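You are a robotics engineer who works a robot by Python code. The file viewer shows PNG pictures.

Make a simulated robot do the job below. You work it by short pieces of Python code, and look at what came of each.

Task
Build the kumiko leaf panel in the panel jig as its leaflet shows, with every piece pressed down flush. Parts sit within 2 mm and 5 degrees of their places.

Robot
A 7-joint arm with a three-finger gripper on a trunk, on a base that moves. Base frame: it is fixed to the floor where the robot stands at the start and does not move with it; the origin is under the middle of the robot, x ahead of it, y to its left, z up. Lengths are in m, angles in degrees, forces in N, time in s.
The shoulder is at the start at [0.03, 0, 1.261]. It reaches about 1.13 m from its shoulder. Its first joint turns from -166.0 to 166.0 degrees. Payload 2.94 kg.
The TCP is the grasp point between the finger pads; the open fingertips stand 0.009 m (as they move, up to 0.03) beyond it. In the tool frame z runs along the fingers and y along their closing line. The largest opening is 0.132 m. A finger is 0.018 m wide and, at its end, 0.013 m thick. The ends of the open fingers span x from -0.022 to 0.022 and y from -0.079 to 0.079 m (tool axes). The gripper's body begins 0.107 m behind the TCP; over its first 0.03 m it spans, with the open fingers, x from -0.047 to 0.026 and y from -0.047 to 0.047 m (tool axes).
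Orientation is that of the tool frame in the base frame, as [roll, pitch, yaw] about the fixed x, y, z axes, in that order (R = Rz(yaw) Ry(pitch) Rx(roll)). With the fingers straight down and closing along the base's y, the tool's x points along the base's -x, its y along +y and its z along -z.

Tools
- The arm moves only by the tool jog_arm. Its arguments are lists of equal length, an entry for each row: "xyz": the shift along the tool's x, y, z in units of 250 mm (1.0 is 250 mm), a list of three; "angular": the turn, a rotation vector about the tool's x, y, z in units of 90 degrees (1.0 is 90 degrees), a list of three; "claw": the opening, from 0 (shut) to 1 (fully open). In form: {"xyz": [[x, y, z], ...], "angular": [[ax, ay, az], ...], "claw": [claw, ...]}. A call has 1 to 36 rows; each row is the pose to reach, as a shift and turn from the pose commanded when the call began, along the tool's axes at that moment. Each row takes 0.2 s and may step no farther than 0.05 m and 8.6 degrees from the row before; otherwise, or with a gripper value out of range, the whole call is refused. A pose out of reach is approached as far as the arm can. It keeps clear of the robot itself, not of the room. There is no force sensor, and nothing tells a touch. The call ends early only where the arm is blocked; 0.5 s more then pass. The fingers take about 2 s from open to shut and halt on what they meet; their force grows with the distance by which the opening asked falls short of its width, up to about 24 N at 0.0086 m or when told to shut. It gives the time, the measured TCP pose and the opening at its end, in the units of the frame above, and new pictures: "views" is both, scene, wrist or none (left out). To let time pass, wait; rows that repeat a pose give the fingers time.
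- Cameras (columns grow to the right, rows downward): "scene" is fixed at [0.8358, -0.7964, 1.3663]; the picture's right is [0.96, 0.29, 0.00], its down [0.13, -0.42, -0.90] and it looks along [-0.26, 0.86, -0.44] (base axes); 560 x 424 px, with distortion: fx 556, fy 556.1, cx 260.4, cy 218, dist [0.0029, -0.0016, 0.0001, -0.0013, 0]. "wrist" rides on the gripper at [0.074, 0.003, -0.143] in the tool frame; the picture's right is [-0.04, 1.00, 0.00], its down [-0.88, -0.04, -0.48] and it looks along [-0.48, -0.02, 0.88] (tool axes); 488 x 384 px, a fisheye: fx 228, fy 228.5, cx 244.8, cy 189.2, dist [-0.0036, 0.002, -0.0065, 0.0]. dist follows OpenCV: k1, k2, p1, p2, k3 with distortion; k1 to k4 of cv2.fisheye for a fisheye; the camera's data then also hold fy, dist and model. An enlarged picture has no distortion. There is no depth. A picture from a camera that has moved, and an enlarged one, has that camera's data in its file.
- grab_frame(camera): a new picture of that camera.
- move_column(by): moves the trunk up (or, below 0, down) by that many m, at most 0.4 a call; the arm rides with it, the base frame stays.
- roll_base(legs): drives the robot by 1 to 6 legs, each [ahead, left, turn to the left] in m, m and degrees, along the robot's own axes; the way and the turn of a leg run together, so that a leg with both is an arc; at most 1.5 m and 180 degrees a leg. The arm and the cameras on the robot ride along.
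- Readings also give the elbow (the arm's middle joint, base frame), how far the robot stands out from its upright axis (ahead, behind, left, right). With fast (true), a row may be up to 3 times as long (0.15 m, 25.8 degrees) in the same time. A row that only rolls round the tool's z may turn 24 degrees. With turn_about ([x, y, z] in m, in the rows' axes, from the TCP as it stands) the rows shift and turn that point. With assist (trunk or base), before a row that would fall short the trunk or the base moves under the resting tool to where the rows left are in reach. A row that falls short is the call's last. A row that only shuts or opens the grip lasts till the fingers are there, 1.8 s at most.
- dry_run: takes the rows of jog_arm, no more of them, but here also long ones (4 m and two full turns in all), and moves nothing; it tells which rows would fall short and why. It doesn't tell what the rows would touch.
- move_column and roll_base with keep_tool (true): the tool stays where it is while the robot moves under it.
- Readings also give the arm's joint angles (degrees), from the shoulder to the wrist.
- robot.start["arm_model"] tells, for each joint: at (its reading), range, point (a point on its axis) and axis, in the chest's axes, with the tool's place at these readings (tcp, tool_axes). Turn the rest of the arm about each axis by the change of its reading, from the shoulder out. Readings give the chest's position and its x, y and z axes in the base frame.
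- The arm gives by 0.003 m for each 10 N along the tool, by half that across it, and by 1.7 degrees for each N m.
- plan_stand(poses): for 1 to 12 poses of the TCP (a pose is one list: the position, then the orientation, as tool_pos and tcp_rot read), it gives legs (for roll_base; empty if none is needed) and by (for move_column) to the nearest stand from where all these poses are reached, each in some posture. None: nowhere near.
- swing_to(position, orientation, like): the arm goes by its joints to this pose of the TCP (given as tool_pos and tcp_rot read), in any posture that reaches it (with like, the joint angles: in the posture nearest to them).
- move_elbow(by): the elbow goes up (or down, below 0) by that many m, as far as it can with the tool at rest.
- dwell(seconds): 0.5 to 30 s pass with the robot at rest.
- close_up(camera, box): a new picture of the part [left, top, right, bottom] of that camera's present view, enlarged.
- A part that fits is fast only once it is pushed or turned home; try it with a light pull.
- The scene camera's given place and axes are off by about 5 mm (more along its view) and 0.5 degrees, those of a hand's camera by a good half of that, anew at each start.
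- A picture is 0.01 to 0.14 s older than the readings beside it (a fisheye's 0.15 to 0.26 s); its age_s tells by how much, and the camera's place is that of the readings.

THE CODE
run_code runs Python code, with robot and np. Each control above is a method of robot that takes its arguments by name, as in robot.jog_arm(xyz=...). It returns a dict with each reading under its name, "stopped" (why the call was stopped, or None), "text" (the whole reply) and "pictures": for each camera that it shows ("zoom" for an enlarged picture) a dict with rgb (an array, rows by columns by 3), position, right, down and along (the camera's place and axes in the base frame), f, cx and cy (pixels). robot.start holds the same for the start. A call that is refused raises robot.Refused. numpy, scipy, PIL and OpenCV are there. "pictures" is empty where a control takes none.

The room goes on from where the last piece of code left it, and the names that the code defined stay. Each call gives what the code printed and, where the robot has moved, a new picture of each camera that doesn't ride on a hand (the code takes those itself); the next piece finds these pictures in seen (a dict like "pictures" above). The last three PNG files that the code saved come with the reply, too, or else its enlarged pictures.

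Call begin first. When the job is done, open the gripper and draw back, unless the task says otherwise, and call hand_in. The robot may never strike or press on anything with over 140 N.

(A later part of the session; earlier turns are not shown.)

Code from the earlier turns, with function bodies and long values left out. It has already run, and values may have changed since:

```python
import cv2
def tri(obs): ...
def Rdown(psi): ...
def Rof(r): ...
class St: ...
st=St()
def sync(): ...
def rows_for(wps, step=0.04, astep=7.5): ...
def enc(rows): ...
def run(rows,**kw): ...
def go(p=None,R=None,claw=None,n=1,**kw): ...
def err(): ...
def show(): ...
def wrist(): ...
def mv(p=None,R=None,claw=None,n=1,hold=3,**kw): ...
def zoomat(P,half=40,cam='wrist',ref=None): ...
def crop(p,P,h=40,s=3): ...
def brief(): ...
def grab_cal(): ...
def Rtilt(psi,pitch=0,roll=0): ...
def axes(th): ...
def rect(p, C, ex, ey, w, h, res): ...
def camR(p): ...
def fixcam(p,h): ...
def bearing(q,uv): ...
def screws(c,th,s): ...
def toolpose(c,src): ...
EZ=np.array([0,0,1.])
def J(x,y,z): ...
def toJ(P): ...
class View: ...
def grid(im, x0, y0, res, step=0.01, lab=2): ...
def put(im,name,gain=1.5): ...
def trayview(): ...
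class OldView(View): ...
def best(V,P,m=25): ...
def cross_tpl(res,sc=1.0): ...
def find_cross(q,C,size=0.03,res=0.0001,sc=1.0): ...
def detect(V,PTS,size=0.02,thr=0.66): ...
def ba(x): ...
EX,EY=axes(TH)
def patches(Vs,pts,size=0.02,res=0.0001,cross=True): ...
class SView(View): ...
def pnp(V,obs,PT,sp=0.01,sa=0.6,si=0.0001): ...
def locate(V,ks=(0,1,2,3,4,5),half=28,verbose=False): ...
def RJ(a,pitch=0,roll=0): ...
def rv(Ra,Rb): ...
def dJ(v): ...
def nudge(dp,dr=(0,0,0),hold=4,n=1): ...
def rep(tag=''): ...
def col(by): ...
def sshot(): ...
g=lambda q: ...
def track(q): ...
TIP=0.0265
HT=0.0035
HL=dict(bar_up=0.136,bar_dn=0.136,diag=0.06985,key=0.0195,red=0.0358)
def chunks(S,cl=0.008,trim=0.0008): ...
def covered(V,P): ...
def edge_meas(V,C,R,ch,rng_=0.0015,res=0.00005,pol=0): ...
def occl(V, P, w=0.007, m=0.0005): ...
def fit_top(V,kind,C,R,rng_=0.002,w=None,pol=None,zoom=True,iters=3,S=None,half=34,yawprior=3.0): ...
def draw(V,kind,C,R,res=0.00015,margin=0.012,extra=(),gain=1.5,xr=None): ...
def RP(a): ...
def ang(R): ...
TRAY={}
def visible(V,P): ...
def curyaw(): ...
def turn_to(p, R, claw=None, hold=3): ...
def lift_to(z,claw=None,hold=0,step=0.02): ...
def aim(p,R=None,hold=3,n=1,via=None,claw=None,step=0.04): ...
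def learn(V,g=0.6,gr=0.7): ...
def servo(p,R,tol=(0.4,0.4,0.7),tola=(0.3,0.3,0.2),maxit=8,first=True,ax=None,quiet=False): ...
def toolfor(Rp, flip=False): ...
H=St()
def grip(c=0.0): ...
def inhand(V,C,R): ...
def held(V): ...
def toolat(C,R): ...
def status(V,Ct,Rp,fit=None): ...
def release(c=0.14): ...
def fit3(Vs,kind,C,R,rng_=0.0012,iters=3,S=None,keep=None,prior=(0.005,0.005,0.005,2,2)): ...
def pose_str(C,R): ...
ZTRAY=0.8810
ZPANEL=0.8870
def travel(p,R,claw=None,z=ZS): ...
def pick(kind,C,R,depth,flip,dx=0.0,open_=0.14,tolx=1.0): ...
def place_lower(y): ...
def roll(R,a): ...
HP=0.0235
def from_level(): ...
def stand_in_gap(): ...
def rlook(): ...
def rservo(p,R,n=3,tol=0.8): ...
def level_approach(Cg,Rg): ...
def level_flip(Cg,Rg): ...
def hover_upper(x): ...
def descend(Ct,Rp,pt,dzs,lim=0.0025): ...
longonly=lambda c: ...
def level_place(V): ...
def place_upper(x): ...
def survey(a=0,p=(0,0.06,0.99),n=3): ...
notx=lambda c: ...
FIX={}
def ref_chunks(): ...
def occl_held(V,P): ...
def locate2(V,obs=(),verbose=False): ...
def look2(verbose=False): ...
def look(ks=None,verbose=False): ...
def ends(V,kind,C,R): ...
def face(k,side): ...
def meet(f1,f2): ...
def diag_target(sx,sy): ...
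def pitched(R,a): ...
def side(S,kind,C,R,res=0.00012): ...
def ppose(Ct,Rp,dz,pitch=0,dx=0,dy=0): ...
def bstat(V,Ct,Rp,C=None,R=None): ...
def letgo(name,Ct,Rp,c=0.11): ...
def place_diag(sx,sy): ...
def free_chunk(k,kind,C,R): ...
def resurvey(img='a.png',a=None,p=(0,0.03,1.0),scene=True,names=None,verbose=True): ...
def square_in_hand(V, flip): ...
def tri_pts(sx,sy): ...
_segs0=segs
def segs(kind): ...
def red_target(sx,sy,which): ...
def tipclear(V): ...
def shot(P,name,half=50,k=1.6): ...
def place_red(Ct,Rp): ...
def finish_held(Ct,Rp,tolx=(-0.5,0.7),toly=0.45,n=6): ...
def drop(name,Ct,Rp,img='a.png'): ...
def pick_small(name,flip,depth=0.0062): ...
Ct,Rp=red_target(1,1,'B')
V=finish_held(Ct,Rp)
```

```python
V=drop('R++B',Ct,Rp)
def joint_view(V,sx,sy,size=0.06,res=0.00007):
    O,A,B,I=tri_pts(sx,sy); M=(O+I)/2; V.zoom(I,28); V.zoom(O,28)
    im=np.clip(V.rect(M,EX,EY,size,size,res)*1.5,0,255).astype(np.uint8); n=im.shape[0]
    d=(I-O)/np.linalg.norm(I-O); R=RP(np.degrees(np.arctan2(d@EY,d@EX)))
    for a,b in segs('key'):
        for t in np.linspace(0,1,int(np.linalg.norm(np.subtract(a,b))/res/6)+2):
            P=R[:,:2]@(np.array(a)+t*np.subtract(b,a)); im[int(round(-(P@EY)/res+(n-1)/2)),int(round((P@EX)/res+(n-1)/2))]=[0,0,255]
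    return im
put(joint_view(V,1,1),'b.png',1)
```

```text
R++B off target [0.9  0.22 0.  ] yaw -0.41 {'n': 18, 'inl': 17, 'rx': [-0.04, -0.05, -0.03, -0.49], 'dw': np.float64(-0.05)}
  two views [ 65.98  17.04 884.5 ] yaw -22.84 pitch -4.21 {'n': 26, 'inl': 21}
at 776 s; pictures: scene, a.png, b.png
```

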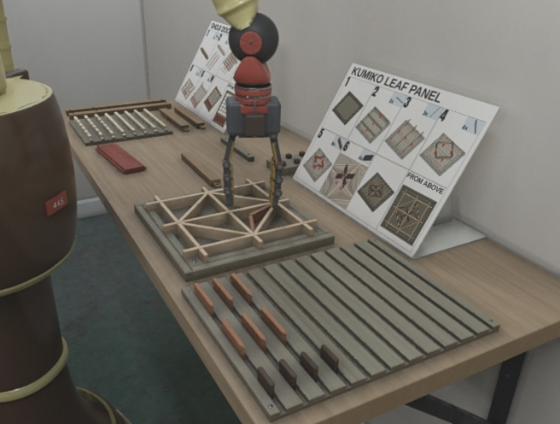

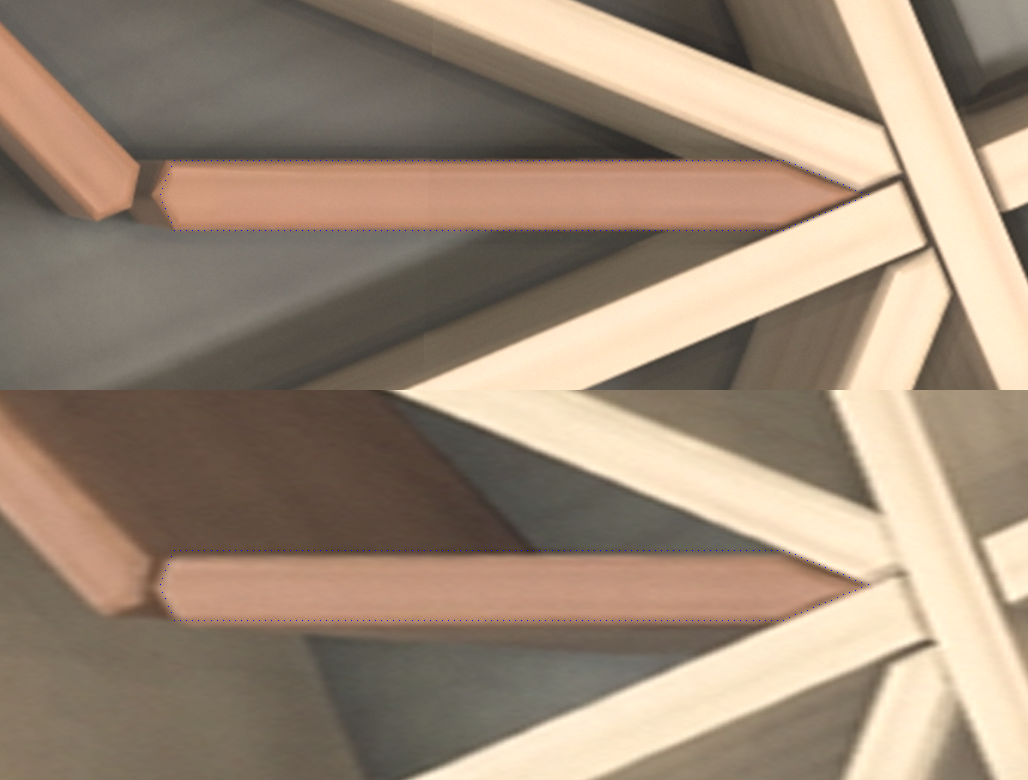

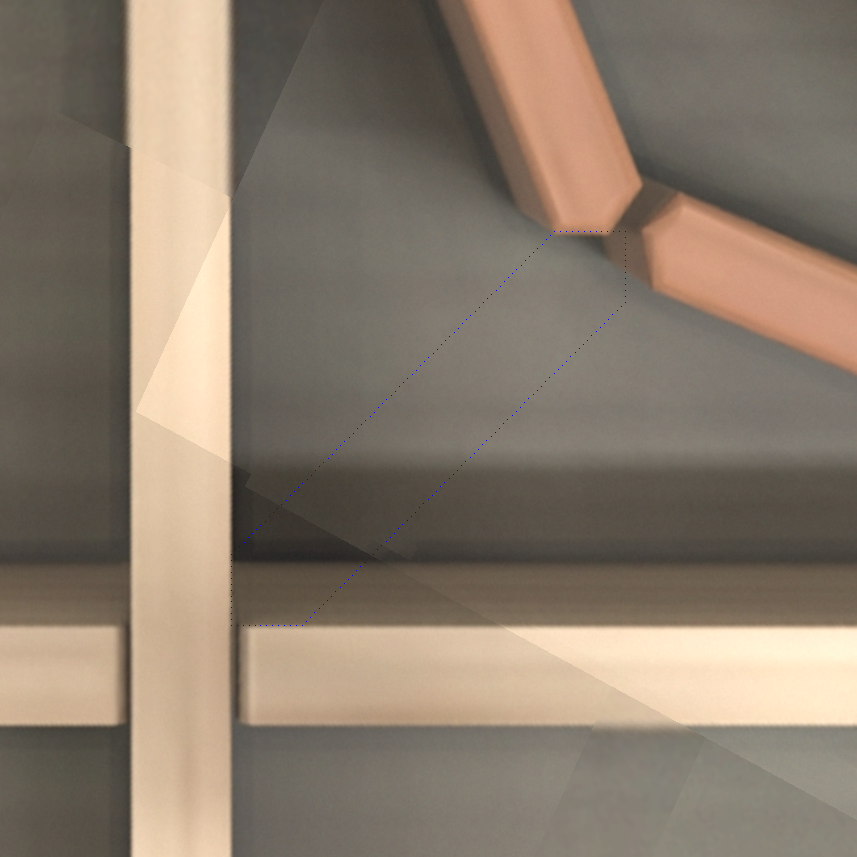

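```python
LATT=[k for k,v in FIX.items() if v[0] in('bar_dn','diag')]
def do_red(src,sx,sy,which,flip=True,img='b.png'):
    V=pick_small(src,flip); Ct,Rp=red_target(sx,sy,which); V=place_red(Ct,Rp); V=finish_held(Ct,Rp)
    C,R=held(V); C2,R2,info=fit_top(V,'red',C,R,yawprior=0.1); print(' slip check',np.round(R.T@(C2-C)*1000,2),info)
    return drop('R'+'+-'[sx<0]+'+-'[sy<0]+which,Ct,Rp,img)
V=resurvey('c.png',scene=False,names=LATT,verbose=False)
V=do_red('R4',-1,1,'A')
```

```text
found [234.96 -86.99 881.  ] yaw -0.13 pitch 0.00 17 18 3
 end offsets [ 0.37  0.14 -0.04  0.51] [-35, 31, 31, -35] [ 3.1 14.3  7.2  4.8]
 x correction 0.55 [0.53 0.58 0.39 0.68]
 in hand [-1.81 -0.07 20.71] w 0.0067
gap 1.31
  servo 0 120/130 [2.06 3.08 3.57] [-0.1   0.03  0.25]
  servo 1 128/138 [-1.78 -0.07 -0.62] [-0.07  0.04  0.25]
  servo 2 128/138 [-0.97 -0.14 -1.7 ] [-0.1   0.04  0.26]
  servo 3 128/138 [-0.56 -0.83 -0.73] [-0.1   0.04  0.26]
  servo 4 128/138 [-0.73 -0.82 -1.59] [-0.09  0.02  0.26]
  feet -x [-1.45 -0.08  3.22] +x [-1.62 -0.41 -1.76] load [-1.   0.3 -0.6] 124/134
  feet -x [0.3  0.19 2.56] +x [ 0.13 -0.13 -2.43] load [0.1 0.  0. ] 123/133
  feet -x [-0.73  0.83 -5.26] +x [-0.73  0.99 -5.36] load [ 1.  -1.   1.3] 116/127
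  feet -x [  0.31  -0.33 -16.03] +x [  0.31  -0.2  -16.12] load [-0.4  0.2 -0. ] 107/117
   tips above 1.64
 slip check [-0.46 -0.03 -0.  ] {'n': 6, 'inl': 5, 'rx': [0.02, -0.01, -0.49], 'dw': np.float64(-0.01)}
R-+A off target [-1.97 -0.12  0.  ] yaw 0.83 {'n': 18, 'inl': 16, 'rx': [0.07, -0.0, 0.56, -0.36], 'dw': np.float64(0.05)}
  two views [-17.83  62.32 886.58] yaw 68.33 pitch -0.32 {'n': 32, 'inl': 21}
at 812 s; pictures: scene, c.png, a.png, b.png
```

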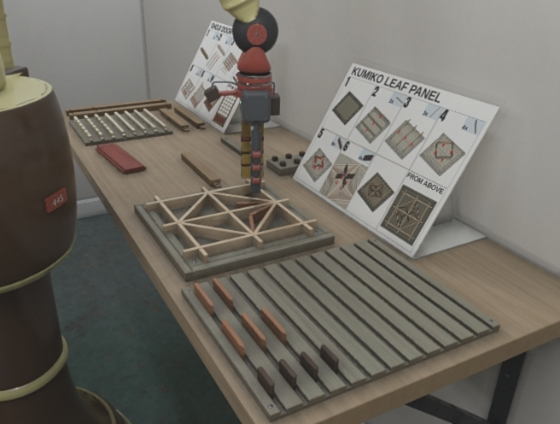

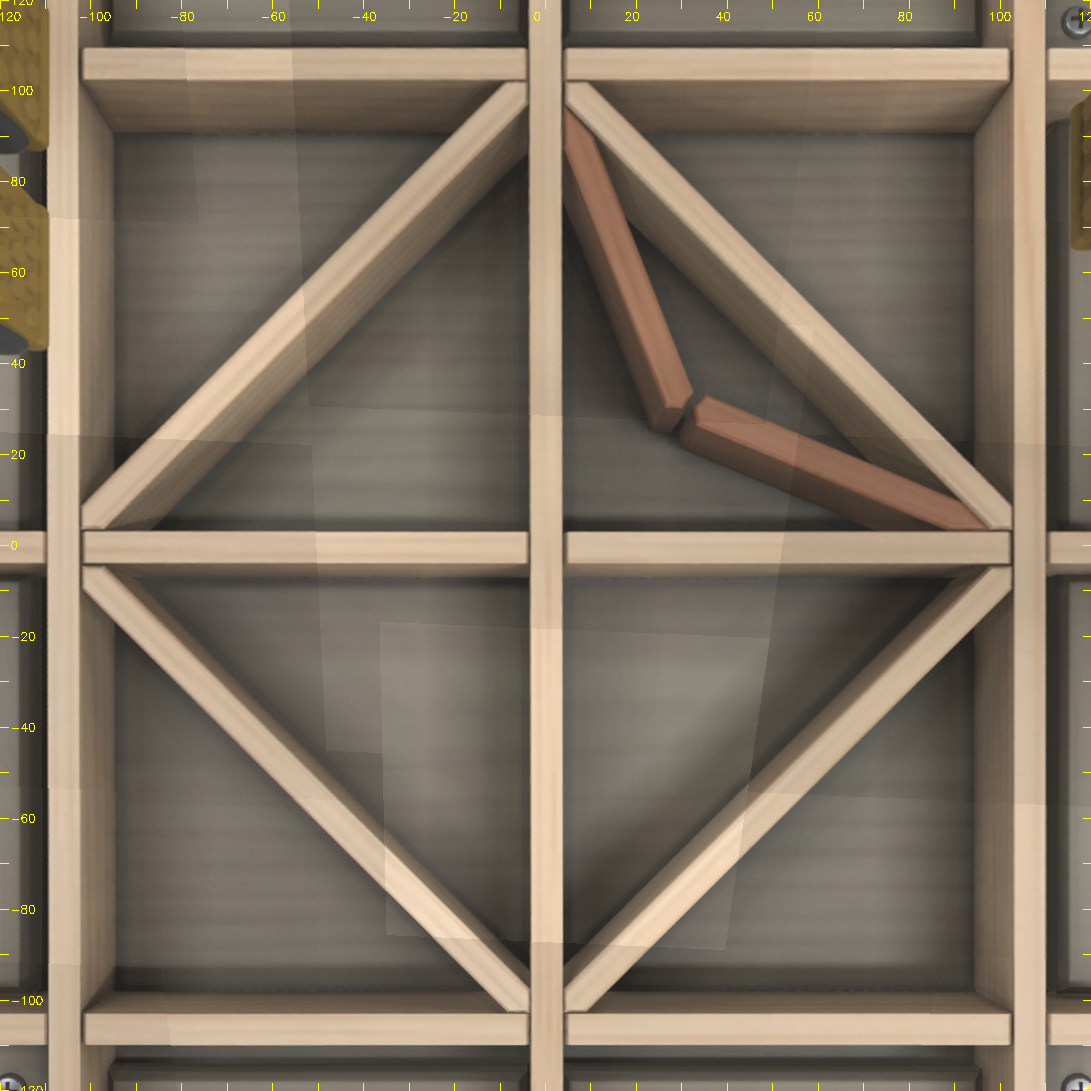

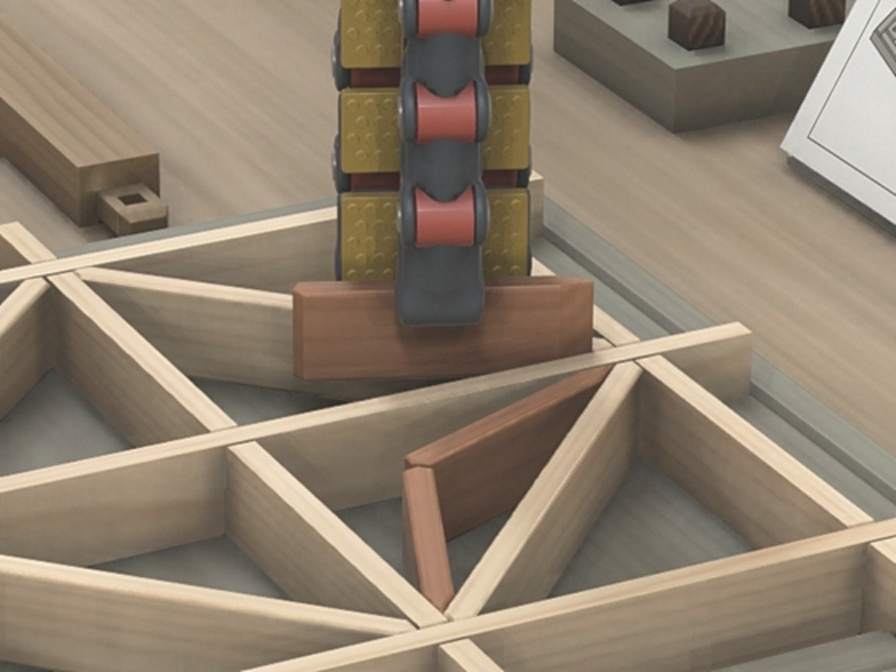

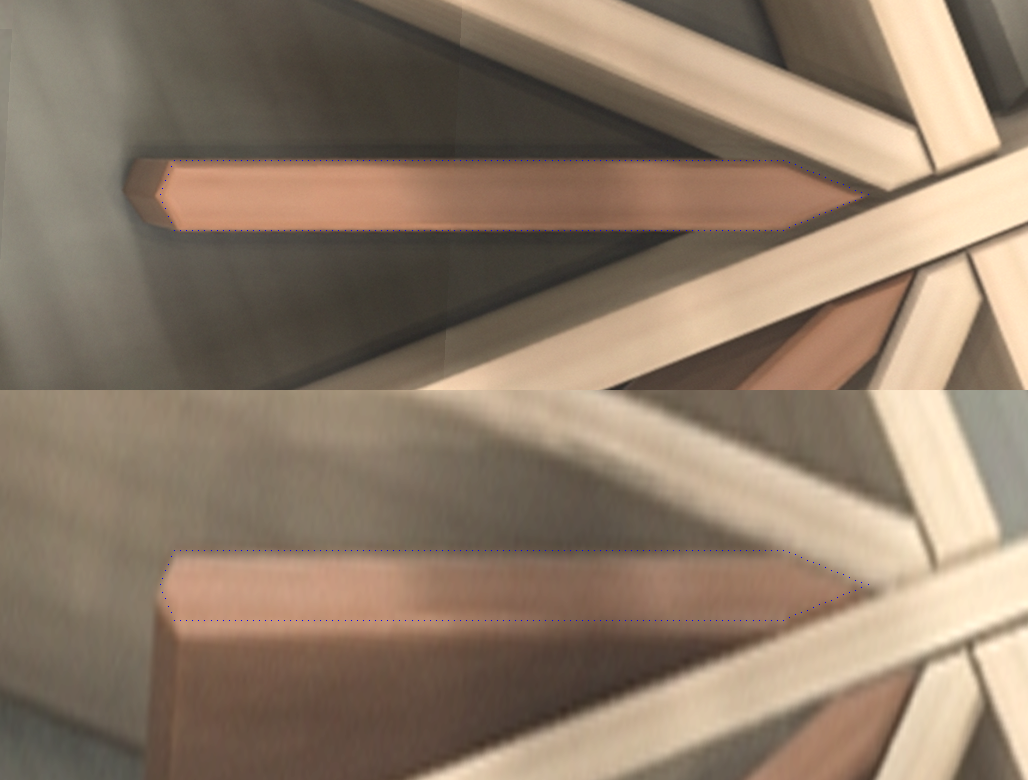

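```python
def red_err(V,name,Ct,Rp):
    kind,C,R=FIX[name]
    for s in(-1,1):
        P=C+R[:,0]*s*0.028
        if best(V,P,40) is None or best(V,P,40)['f']<1000: V.zoom(P,30)
    C,R,info=fit_top(V,kind,C,R,rng_=0.0016); FIX[name]=(kind,C,R)
    b=Rp.T@((C-R[:,0]*HL[kind])-(Ct-Rp[:,0]*HL[kind]))*1000
    print('  ',name,'blunt end off',np.round(b[:2],2),'yaw',round((ang(R)-ang(Rp)+180)%360-180,2),info['inl'],info['n'],info['rx'])
    return b
def pusher(Rp,rollang=15):
    c,s=np.cos(np.radians(rollang)),np.sin(np.radians(rollang)); y=c*Rp[:,0]+s*EZ; z=-c*EZ+s*Rp[:,0]
    return np.stack([np.cross(y,z),y,z],1)
PADPT=np.array([0,-0.020,0.0268])
def push_red(name,Ct,Rp,goal=-0.3):
    kind,C,R=FIX[name]; Rt=pusher(Rp); Bt=Ct-Rp[:,0]*HL['red']; B=C-R[:,0]*HL['red']
    tp=lambda P: P-Rt@PADPT
    P=B-Rp[:,0]*0.004; travel(tp(P),Rt,0.303)
    V=servo(tp(P+EZ*0.006),Rt,tol=(1.5,1.0,1.2),tola=(1,1,1),maxit=3,quiet=True)
    aim(tp(P-EZ*0.005),n=3); V=look(); learn(V,0.5,0); b=red_err(V,name,Ct,Rp); shot(Bt,'a.png')
    dx=-0.0007
    for i in range(5):
        aim(tp(Bt+Rp[:,0]*dx-EZ*0.005),n=3); V=look(); print('  pad at',np.round(Rp.T@(V.tp+V.tR@PADPT-Bt)*1000,2),V.ok); b=red_err(V,name,Ct,Rp)
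        if b[0]>goal: break
        dx+=min(0.001,-b[0]/1000*0.8)
    put(draw(V,'red',*FIX[name][1:],res=0.0001,margin=0.016),'c.png',1)
    aim(tp(Bt-Rp[:,0]*0.004-EZ*0.005),n=2,hold=1); nudge(EZ*0.04,n=3); mv(None,None,0.5,hold=2)
    V=look(); b=red_err(V,name,Ct,Rp); put(draw(V,'red',*FIX[name][1:],res=0.0001,margin=0.016),'b.png',1)
    return V
Ct,Rp=red_target(-1,1,'A'); V=push_red('R-+A',Ct,Rp)
```

```text
gap 1.31
   R-+A blunt end off [-1.63 -0.97] yaw 1.03 7 8 [0.01, -0.01]
  pad at [-0.2  -0.13 -4.9 ] 71/87
   R-+A blunt end off [-1.63 -0.7 ] yaw 0.66 7 8 []
  pad at [ 1.05 -0.48 -4.83] 65/83
   R-+A blunt end off [-1.63 -0.71] yaw 0.73 7 8 []
  pad at [ 1.24 -0.68 -5.55] 65/84
   R-+A blunt end off [-1.63 -0.72] yaw 0.79 7 8 []
  pad at [ 1.79 -0.21 -5.76] 55/80
   R-+A blunt end off [-1.63 -0.8 ] yaw 1.13 6 6 []
  pad at [ 2.31 -0.59 -5.17] 55/84
   R-+A blunt end off [-1.62 -1.43] yaw 1.67 6 6 []
   R-+A blunt end off [-1.65  0.1 ] yaw 0.13 14 14 []
at 830 s; pictures: scene, a.png, c.png, b.png
```

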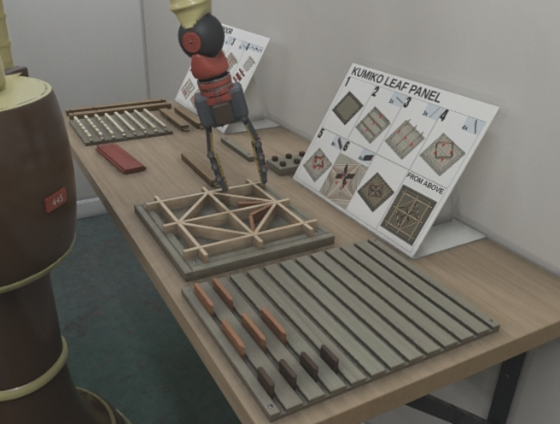

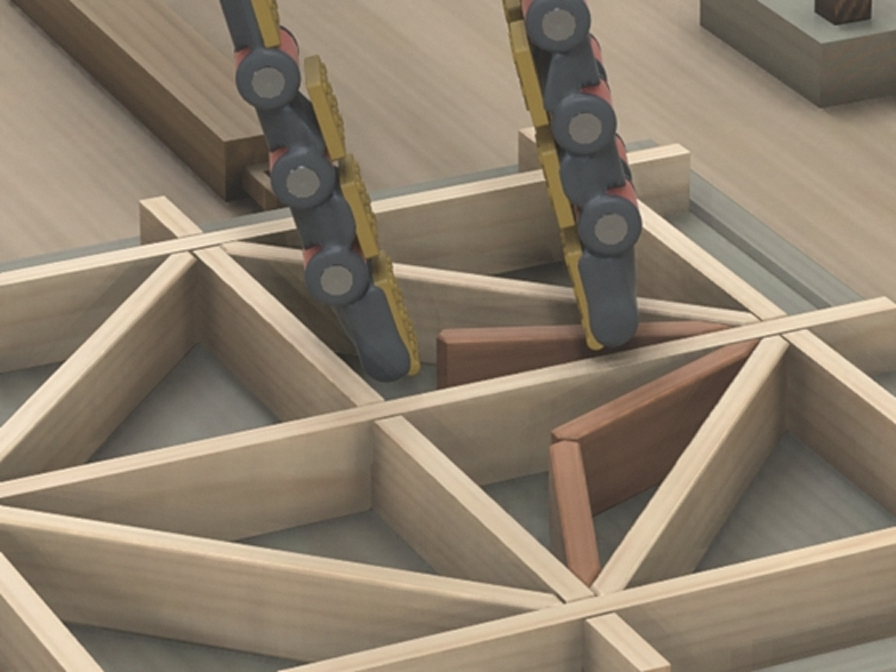

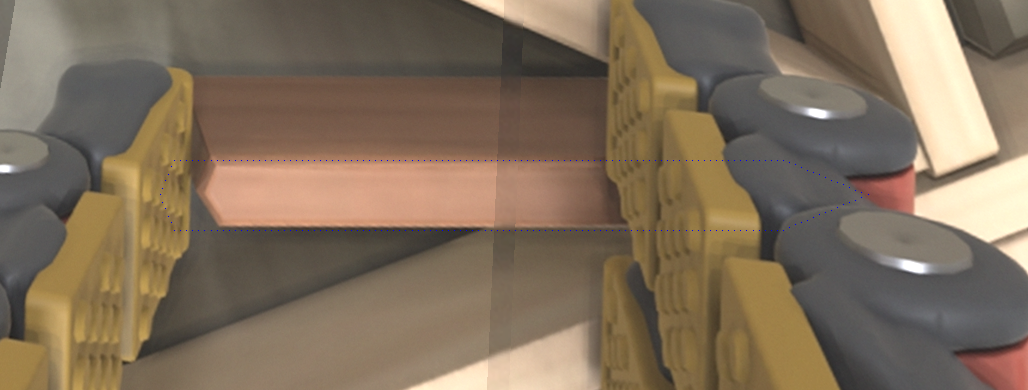

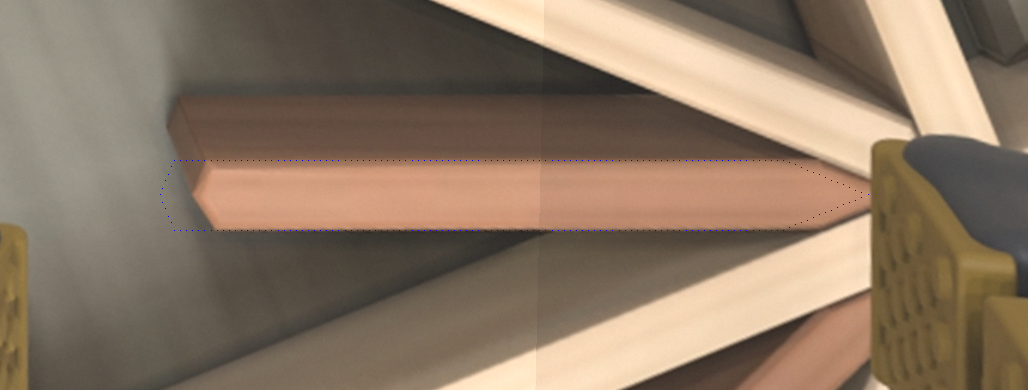

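```python
kind,C,R=FIX['R-+A']; FIX['R-+A']=(kind,C+R[:,0]*0.0032,R)
NOM={}
for k in LATT:
    if k[0]=='y': NOM[k]=(J(0,k[1]*1.0012,ZPANEL),RP(0))
    elif k[0]=='x': NOM[k]=(J(k[1]*1.0012,0,ZPANEL),RP(90))
for sx in(1,-1):
    for sy in(1,-1):
        n='+-'[sx<0]+'+-'[sy<0]; P=lambda x,y: J(sx*x*1.0012e-3,sy*y*1.0012e-3,ZPANEL)
        NOM['D'+n]=(P(53,53),RP(135 if sx==sy else 45)); I_=P(31.05,31.05)
        for w_,T in (('A',P(3.5,97.55)),('B',P(97.55,3.5))):
            d=(T-I_)/np.linalg.norm(T-I_); NOM['R'+n+w_]=(T-d*0.0363,RP(np.degrees(np.arctan2(d@EY,d@EX))))
        NOM['K'+n]=(P(17.27,17.27),RP(np.degrees(np.arctan2(sy,sx))))
def overlay(V,names=None,size=0.22,res=0.0002,c=(0,0),gain=1.4,src=None):
    im=np.clip(V.rect(J(c[0],c[1],ZPANEL),EX,EY,size,size,res)*gain,0,255).astype(np.uint8); n=im.shape[0]
    for k in names or FIX:
        kind=dict(R='red',K='key',D='diag').get(k[0],'bar_dn'); C,R=(src or FIX)[k][-2:]
        for a,b in segs(kind):
            for t in np.linspace(0,1,int(np.linalg.norm(np.subtract(a,b))/res/5)+2):
                P=toJ(C+R[:,:2]@(np.array(a)+t*np.subtract(b,a))); u,v=int(round((P[0]-c[0])/res+(n-1)/2)),int(round(-(P[1]-c[1])/res+(n-1)/2))
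                if 0<=u<n and 0<=v<n: im[v,u]=[0,0,255]
    return im
def refit_small(V,k,rng_=0.0012):
    kind,C,R=FIX[k]
    for s in(-1,1):
        P=C+R[:,0]*s*(HL[kind]-0.006)
        if best(V,P,40) is None or best(V,P,40)['f']<1100: V.zoom(P,30)
    C,R,info=fit_top(V,kind,C,R,rng_=rng_); FIX[k]=(kind,C,R); return info
def report():
    for k,(kind,C,R) in FIX.items():
        C0,R0=NOM[k]; print(' ',k,'off',np.round((R0.T@(C-C0))[:2]*1000,2),'yaw',round((ang(R)-ang(R0)+90)%180-90,2))
V=resurvey('c.png',scene=False,names=LATT,verbose=False)
for k in FIX:
    if k[0]=='R': print(k,refit_small(V,k))
report(); put(overlay(V,[k for k in FIX if k[0] in 'RD'],size=0.11,res=0.0001,c=(-0.0,0.055)),'c.png',1)
```

```text
R++A {'n': 18, 'inl': 16, 'rx': [-0.04, -0.4, -0.1, -0.68], 'dw': np.float64(-0.09)}
R++B {'n': 18, 'inl': 18, 'rx': [0.06, 0.01, -0.01, -0.07], 'dw': np.float64(-0.03)}
R-+A {'n': 18, 'inl': 16, 'rx': [-0.03, -0.09, -0.2, -0.34], 'dw': np.float64(-0.04)}
  ('y', -0.106) off [0.35 0.02] yaw 0.01
  ('y', 0) off [0.24 0.02] yaw 0.02
  ('y', 0.106) off [0.38 0.39] yaw -0.04
  ('x', -0.106) off [ 0.18 -0.05] yaw 0.02
  ('x', 0) off [ 0.29 -0.43] yaw -0.01
  ('x', 0.106) off [ 0.23 -0.49] yaw -0.02
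  D-+ off [0.14 0.3 ] yaw 0.46
  D+- off [ 0.04 -0.81] yaw -0.62
  D++ off [ 0.05 -0.28] yaw 0.15
  D-- off [-0.01 -0.06] yaw 0.28
  R++A off [-0.02  0.43] yaw -1.1
  R++B off [1.43 0.18] yaw 0.16
  R-+A off [2.56 0.07] yaw 0.37
at 837 s; pictures: scene, c.png
```

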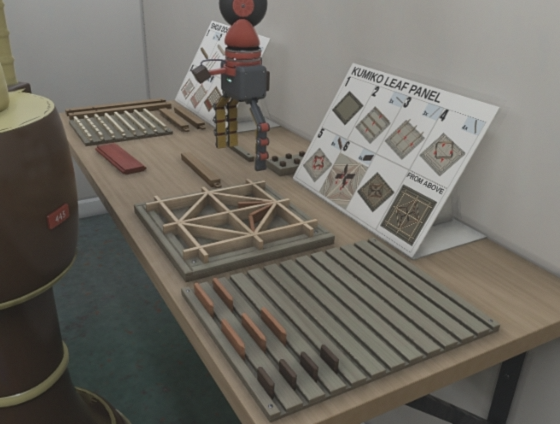

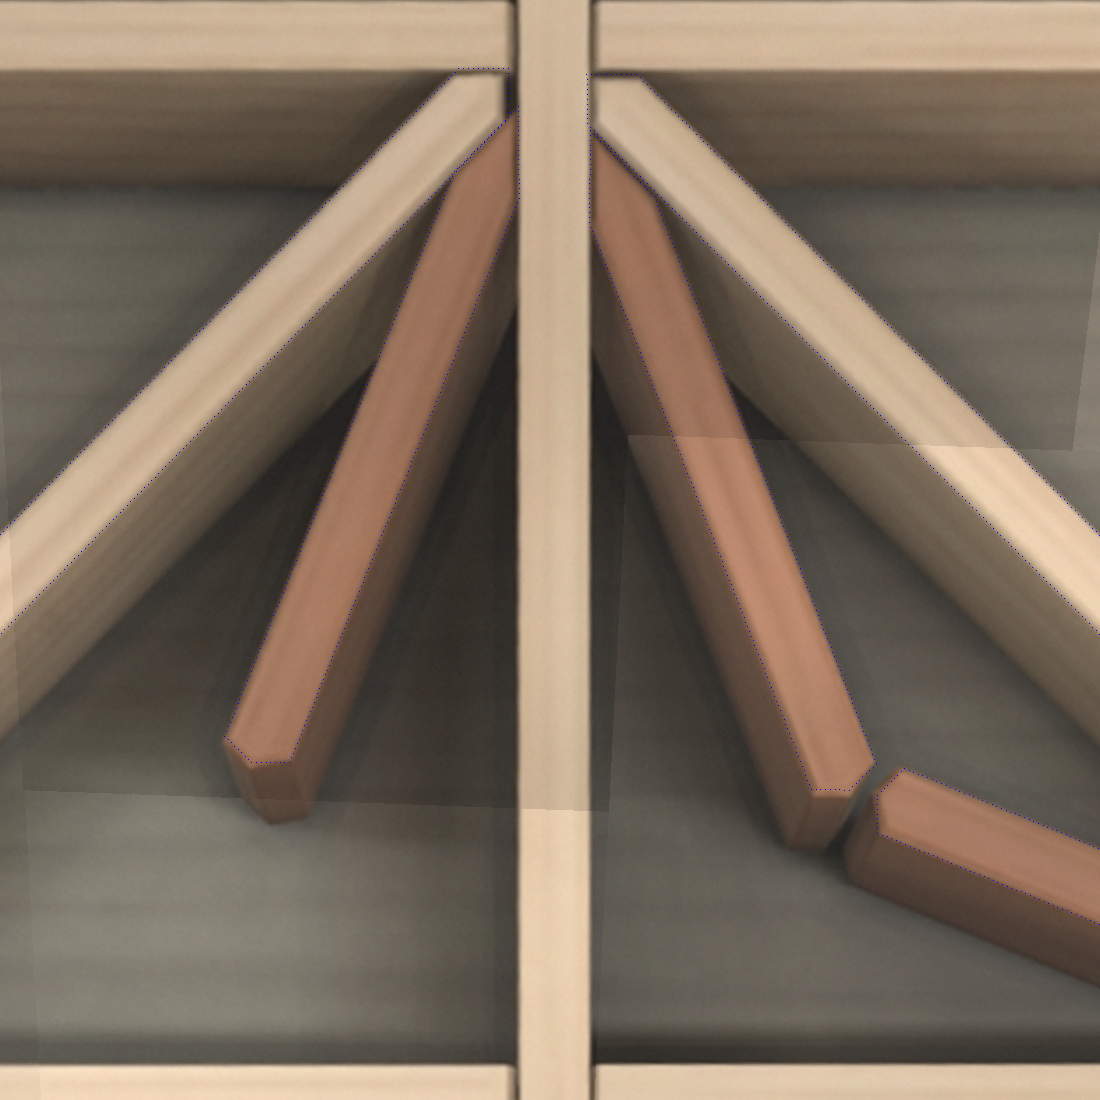

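```python
def blunt_x(V,name):
    # lengthwise place from the blunt end's edges, seen from behind; sideways from the long edges
    kind,C,R=FIX[name]; P=C-R[:,0]*0.03
    if best(V,P,60) is None or best(V,P,60)['f']<1100: V.zoom(P,30)
    P=C+R[:,0]*0.02
    if best(V,P,60) is None or best(V,P,60)['f']<1100: V.zoom(P,30)
    C,R,info=fit_top(V,kind,C,R,rng_=0.0015,w=max(0.0085,V.r['gripper_width']+0.001)); FIX[name]=(kind,C,R); C0,R0=NOM[name]
    b=R0.T@((C-R[:,0]*HL[kind])-(C0-R0[:,0]*HL[kind]))*1000
    print('  ',name,'blunt end off nominal',np.round(b[:2],2),'yaw',round((ang(R)-ang(R0)+180)%360-180,2),info['inl'],info['n'],info['rx']); return b
name='R-+A'; kind,C,R=FIX[name]; Rt=toolfor(R,True); pt=C-R[:,0]*0.0325+EZ*(TIP-0.005)
travel(pt,Rt,0.085); V=servo(pt+EZ*0.009,Rt,tol=(0.8,0.6,1.0),tola=(0.5,0.5,0.5),maxit=5)
aim(pt,n=3); V=look(); print(Rt.T@(V.tp-pt)*1000); learn(V,0.4,0); blunt_x(V,name)
put(draw(V,'red',*FIX[name][1:],res=0.0001,margin=0.025),'a.png',1); shot(C,'b.png')
```

```text
servo 0 115/120 [ 1.68 -1.87  0.85] [-0.07 -0.12  0.12]
  servo 1 112/118 [-0.92  0.07 -0.57] [-0.08 -0.11  0.12]
  servo 2 112/118 [-1.1  -0.17 -0.21] [-0.09 -0.11  0.12]
  servo 3 112/118 [-0.77  0.08 -0.92] [-0.08 -0.11  0.12]
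[-0.4963  0.046  -0.6139]
   R-+A blunt end off nominal [3.04 0.02] yaw 0.32 17 18 [-0.7, -0.09, -0.04, -0.07]
at 845 s; pictures: scene, a.png, b.png
```

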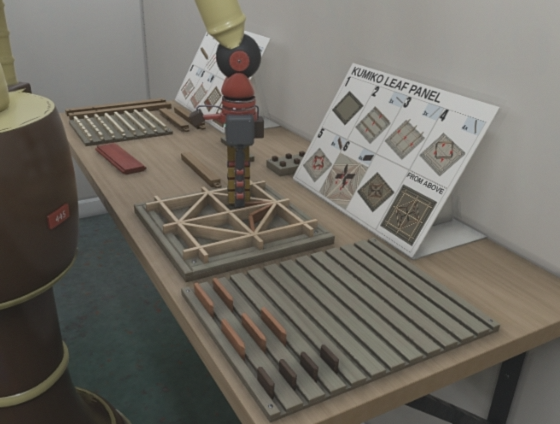

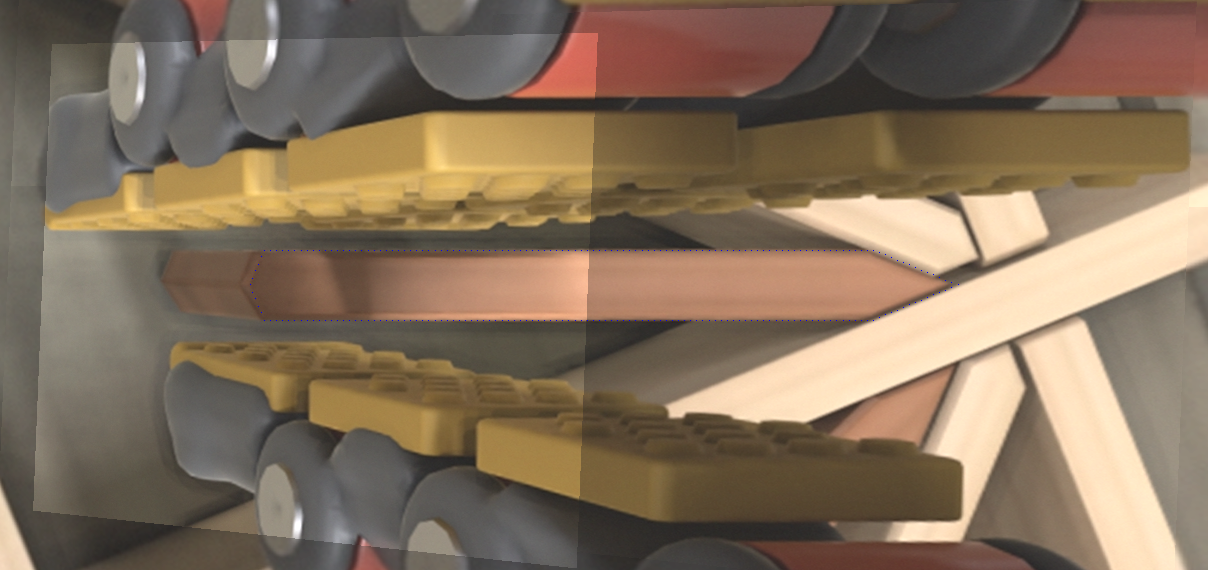

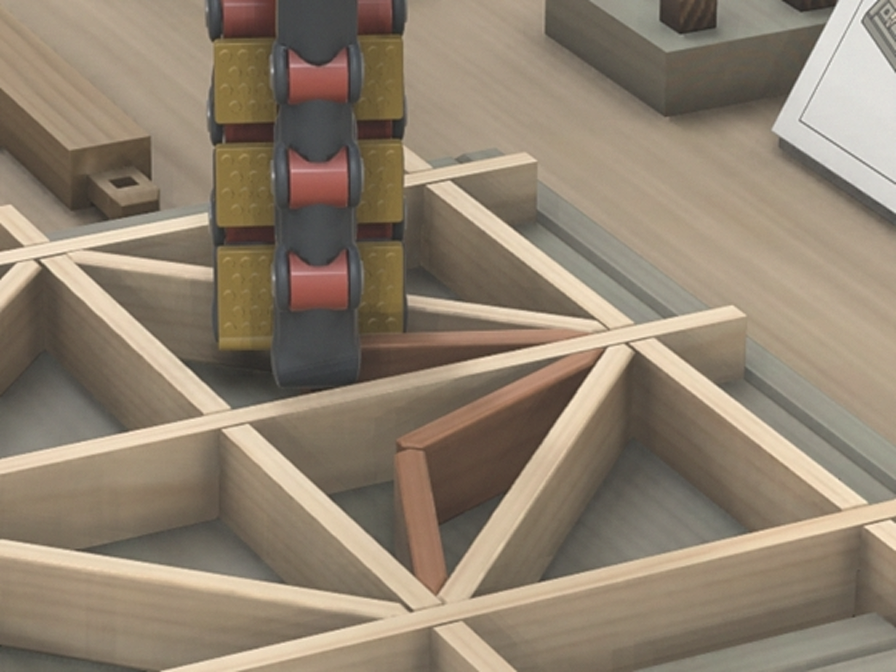

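```python
C0,R0=NOM[name]; kind,C,R=FIX[name]; C=C-R[:,0]*0.00045
print('w',grip(0.035)); V=look(); inhand(V,C,R); H.t[1]=-0.0001; H.kind='red'; learn(V,0.7,0)
Cn=C0+R0[:,0]*0.0001; p=Cn-V.tR@H.t; p[2]=V.tp[2]
for i in range(6):
    aim(p,n=2); V=look(); Cc,Rc=held(V); e=R0.T@(Cc-R0[:,0]*0-C0)*1000; eb=R0.T@(Cc-Rc[:,0]*0.0354-C0+R0[:,0]*0.0354)*1000; print(np.round(e,2),np.round(eb,2),V.ok,st.last['gripper_width']); learn(V,0.5,0)
    if abs(e[0]-0.1)<0.4 and abs(eb[1])<0.4: break
FIX[name]=('red',np.r_[Cc[:2],ZPANEL],RP(ang(Rc))); release(0.085); H.kind=None; nudge(EZ*0.012,n=3,hold=0); nudge(EZ*0.028,hold=0); mv(None,None,0.5,hold=2)
V=look(); blunt_x(V,name); put(draw(V,'red',*FIX[name][1:],res=0.0001,margin=0.016),'a.png',1)
```

```text
w 0.0072
[-0.05  0.52  0.01] [-0.04  0.3   0.  ] 108/113 0.0072
   R-+A blunt end off nominal [-0.83  0.65] yaw -0.22 17 18 [0.37, -0.0, -0.01, -0.07]
at 854 s; pictures: scene, a.png
```

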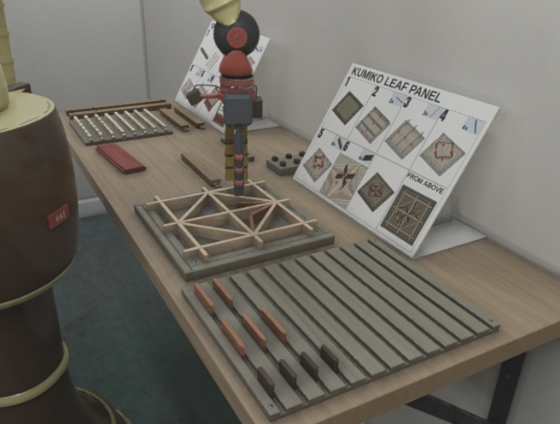

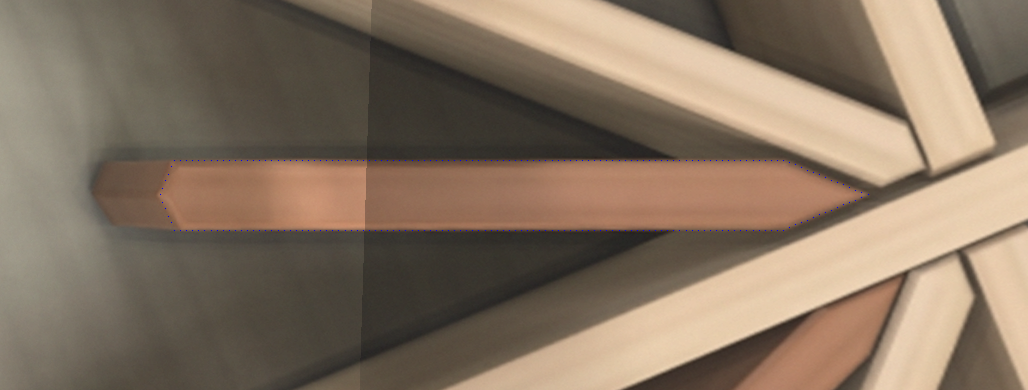

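```python
def red_target(sx,sy,which):
    O,A,B,I=tri_pts(sx,sy); T=A if which=='A' else B; C0,R0=NOM['R'+'+-'[sx<0]+'+-'[sy<0]+which]
    Bl=C0-R0[:,0]*HL['red']; d=T-Bl; Lf=np.linalg.norm(d); d/=Lf; room=Lf-2*HL['red']; s=min(0.0004,room-0.0004)
    print('room beyond nominal',round(room*1000,2),'shift',round(s*1000,2))
    return Bl+d*(HL['red']+s),RP(np.degrees(np.arctan2(d@EY,d@EX)))
def drop(name,Ct,Rp,img='a.png'):
    release(0.075); kind=H.kind; H.kind=None
    nudge(EZ*0.012,n=2,hold=0); nudge(EZ*0.028,hold=0); mv(None,None,0.5,hold=2)
    V=look(); learn(V,0.5,0); S=SView(); FIX[name]=(kind,Ct,Rp)
    refit_small(V,name,0.002); blunt_x(V,name); kind,C,R=FIX[name]; S.zoom(C,46)
    put(np.vstack([draw(V,kind,C,R,res=0.0001,margin=0.016),draw(S,kind,C,R,res=0.0001,margin=0.016)]),img,1)
    return V
def do_red(src,sx,sy,which,flip=True,img='b.png'):
    V=pick_small(src,flip,0.0056); Ct,Rp=red_target(sx,sy,which); V=place_red(Ct,Rp); V=finish_held(Ct,Rp,tolx=(-0.5,0.4))
    return drop('R'+'+-'[sx<0]+'+-'[sy<0]+which,Ct,Rp,img)
V=do_red('R5',-1,1,'B'); refit_small(V,'R-+A'); put(joint_view(V,-1,1),'c.png',1)
```

```text
found [339.43 -87.72 881.  ] yaw -0.12 pitch 0.00 17 18 1
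 end offsets [ 0.03 -0.03 -0.62  0.11] [-35, 31, 31, -35] [ 3.3 14.1  3.8  5. ]
 x correction 0.23 [ 0.19  0.4  -0.19  0.27]
 in hand [-0.7  -0.07 21.92] w 0.0067
room beyond nominal 0.62 shift 0.22
  servo 0 118/131 [-2.93  0.02  1.41] [0.18 0.02 0.21]
  servo 1 122/134 [0.88 0.18 0.32] [ 0.14 -0.01  0.2 ]
  feet -x [-2.98 -0.08  2.47] +x [-3.15 -0.35 -2.49] load [0.6 0.1 0.1] 114/127
  feet -x [-0.02 -0.08  2.65] +x [-0.2  -0.33 -2.31] load [ 0.4  0.1 -0.1] 113/128
  feet -x [-1.21 -0.23 -0.63] +x [-1.21 -0.43 -1.07] load [ 1.2  0.4 -3.2] 113/125
Traceback (most recent call last):
  File "code72", line 16, in <module>
    V=do_red('R5',-1,1,'B'); refit_small(V,'R-+A'); put(joint_view(V,-1,1),'c.png',1)
  File "code72", line 14, in do_red
    V=pick_small(src,flip,0.0056); Ct,Rp=red_target(sx,sy,which); V=place_red(Ct,Rp); V=finish_held(Ct,Rp,tolx=(-0.5,0.4))
                                                                    ~~~~~~~~~^^^^^^^
  File "code63", line 29, in place_red
    assert e[0][2]<-2 and e[1][2]<-2
           ^^^^^^^^^^^^^^^^^^^^^^^^^
AssertionError
at 884 s; pictures: scene, a.png
```

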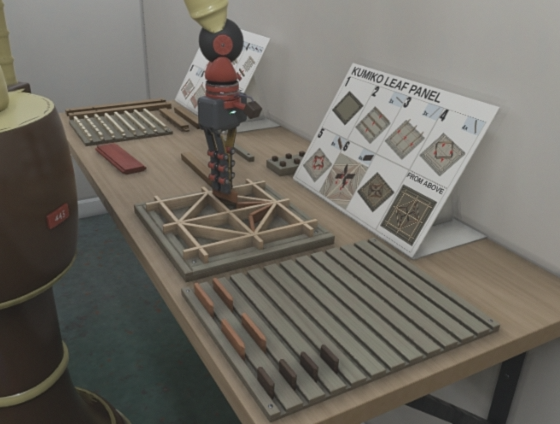

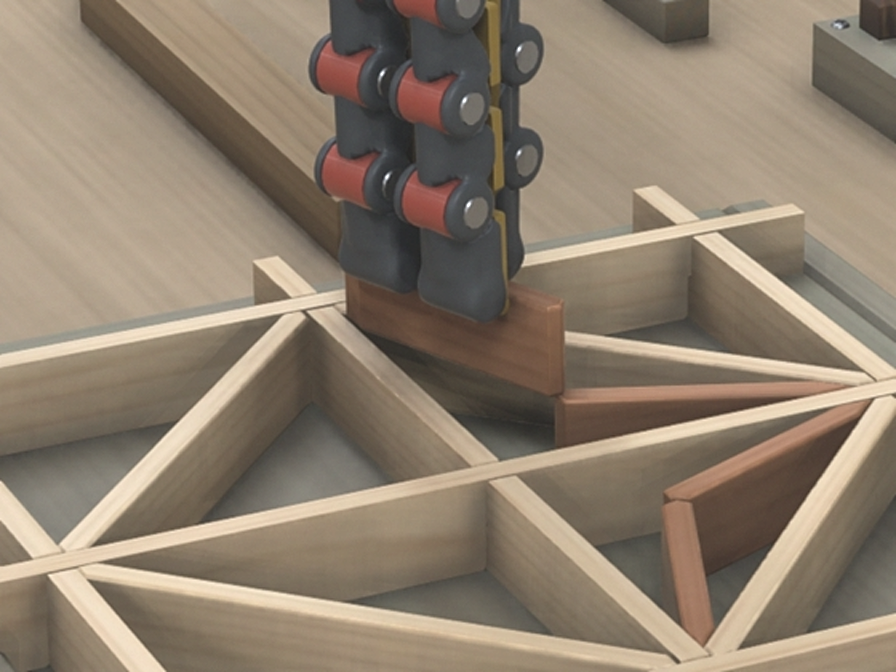

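```python
Ct,Rp=red_target(-1,1,'B')
p,Rt=toolat(*ppose(Ct,Rp,HP+0.004,0,-0.0005)); aim(p,n=3); V=look(); e=bstat(V,Ct,Rp); learn(V,0.6,0)
S=SView(); C,R=held(V); S.zoom(C,46); V.zoom(C-R[:,0]*0.028,30); V.zoom(C+R[:,0]*0.028,30)
im=side(S,'red',C,R,res=0.00008); 
sg=np.sign((S.o-C)@R[:,1]); P=C+R[:,1]*HT*sg-EZ*0.015; ex=np.cross(R[:,1],EZ); Hh,Ww=im.shape[:2]
for a,b in [((-0.034,0),(0.027,0)),((-0.034,-HP),(0.027,-HP)),((-0.034,0),(-0.034,-HP)),((0.027,0),(0.027,-HP))]:
    for t in np.linspace(0,1,80):
        q=np.array(a)+t*np.subtract(b,a); X=C+R[:,1]*HT*sg+R[:,0]*q[0]+R[:,2]*q[1]-P
        im[int(round(-X[2]/0.00008+(Hh-1)/2)),int(round(X@ex/0.00008+(Ww-1)/2))]=[0,0,255]
put(im,'a.png',1.5); put(draw(V,'red',C,R,res=0.00008,margin=0.016),'b.png',1)
```

```text
room beyond nominal 0.62 shift 0.22
  feet -x [-0.69 -0.09  1.83] +x [-0.69 -0.3   1.77] load [0.2 0.3 2.2] 117/130
at 885 s; pictures: scene, a.png, b.png
```

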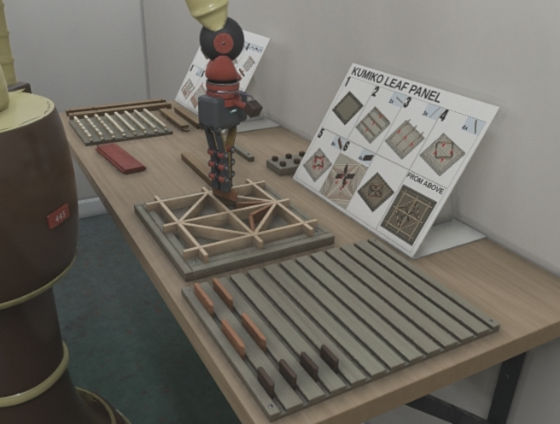

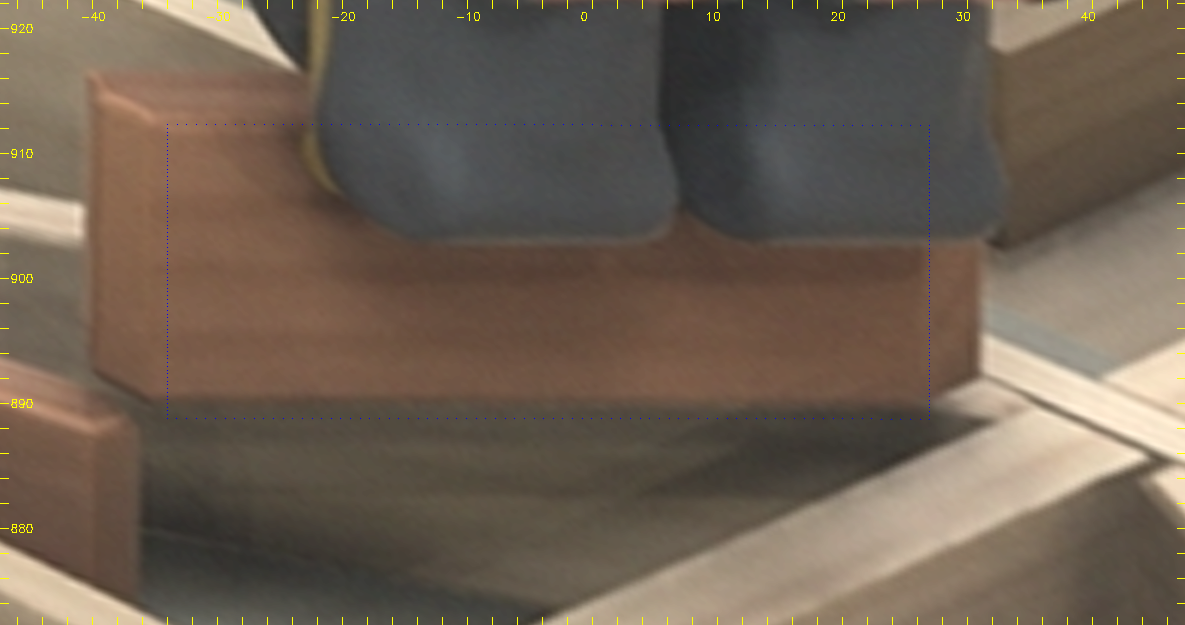

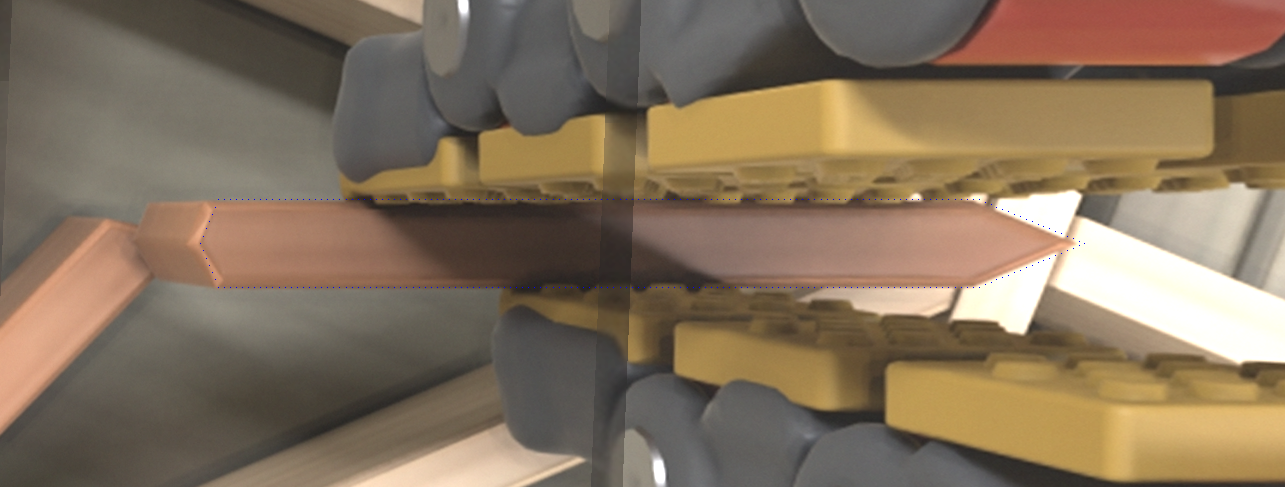

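```python
H.t[2]-=0.0007
def place_red(Ct,Rp):
    PI=-3.5
    p,Rt=toolat(*ppose(Ct,Rp,HP+0.0060,PI,-0.002)); 
    if np.linalg.norm(st.p-st.off-p)>0.02: travel(p,Rt)
    V=servo(p,Rt,tol=(1.0,0.7,1.0),tola=(0.4,0.5,0.35),maxit=5,quiet=True)
    p,Rt=toolat(*ppose(Ct,Rp,HP-0.0002,PI,-0.002)); aim(p,n=3); V=look(); e=bstat(V,Ct,Rp); learn(V,0.4,0)
    dx,dy=0.0007,0
    for tr in range(3):
        for i in range(5):
            p,Rt=toolat(*ppose(Ct,Rp,HP-0.0002,PI,dx,dy)); aim(p,Rt if tr and not i else None,n=2); V=look(); e=bstat(V,Ct,Rp)
            if e[1][0]>0.0 and abs(e[0][1])<0.7: break
            if e[1][0]<=0.0: dx+=0.0002-e[1][0]/1000
            if abs(e[0][1])>=0.7: dy-=0.7*e[0][1]/1000
        p,Rt=toolat(*ppose(Ct,Rp,HP-0.0035,0,dx,dy)); aim(p,Rt,n=4); V=look(); e=bstat(V,Ct,Rp)
        if e[0][2]<-2.2 and e[1][2]<-2.2: break
        dx+=0.0005
    shot(Ct+EZ*0.005,'a.png')
    assert e[0][2]<-2 and e[1][2]<-2
    learn(V,0.4,0)
    return V
V=place_red(Ct,Rp); V=finish_held(Ct,Rp,tolx=(-0.5,0.4)); shot(Ct,'b.png')
```

```text
feet -x [-2.1   0.27  1.91] +x [-2.21  0.06 -2.06] load [ 0.4 -0.1 -0.1] 114/126
  feet -x [0.2  0.53 1.84] +x [ 0.09  0.32 -2.12] load [ 0.8 -0.3 -0.1] 116/130
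  feet -x [-0.43 -0.51 -0.83] +x [-0.43 -0.32 -1.1 ] load [ 1.   0.4 -2.5] 112/124
  feet -x [0.82 0.4  2.05] +x [ 0.7   0.56 -2.05] load [ 0.6 -0.1 -0.2] 77/128
  feet -x [ 0.42 -0.85 -0.35] +x [ 0.42 -0.73 -0.59] load [ 0.6  0.8 -3. ] 98/125
  feet -x [0.09 0.08 2.75] +x [-0.06  0.24 -1.78] load [ 1.6 -0.2 -0.7] 97/129
  feet -x [ 1.62 -0.33  2.16] +x [ 1.48 -0.17 -2.32] load [ 0.3  0.3 -0.1] 97/129
  feet -x [ 1.16 -0.14 -1.53] +x [ 1.16 -0.16 -1.8 ] load [ 0.6  0.3 -1.8] 96/125
Traceback (most recent call last):
  File "code74", line 22, in <module>
    V=place_red(Ct,Rp); V=finish_held(Ct,Rp,tolx=(-0.5,0.4)); shot(Ct,'b.png')
  File "code74", line 19, in place_red
    assert e[0][2]<-2 and e[1][2]<-2
           ^^^^^^^^^^^^^^^^^^^^^^^^^
AssertionError
at 897 s; pictures: scene, a.png
```

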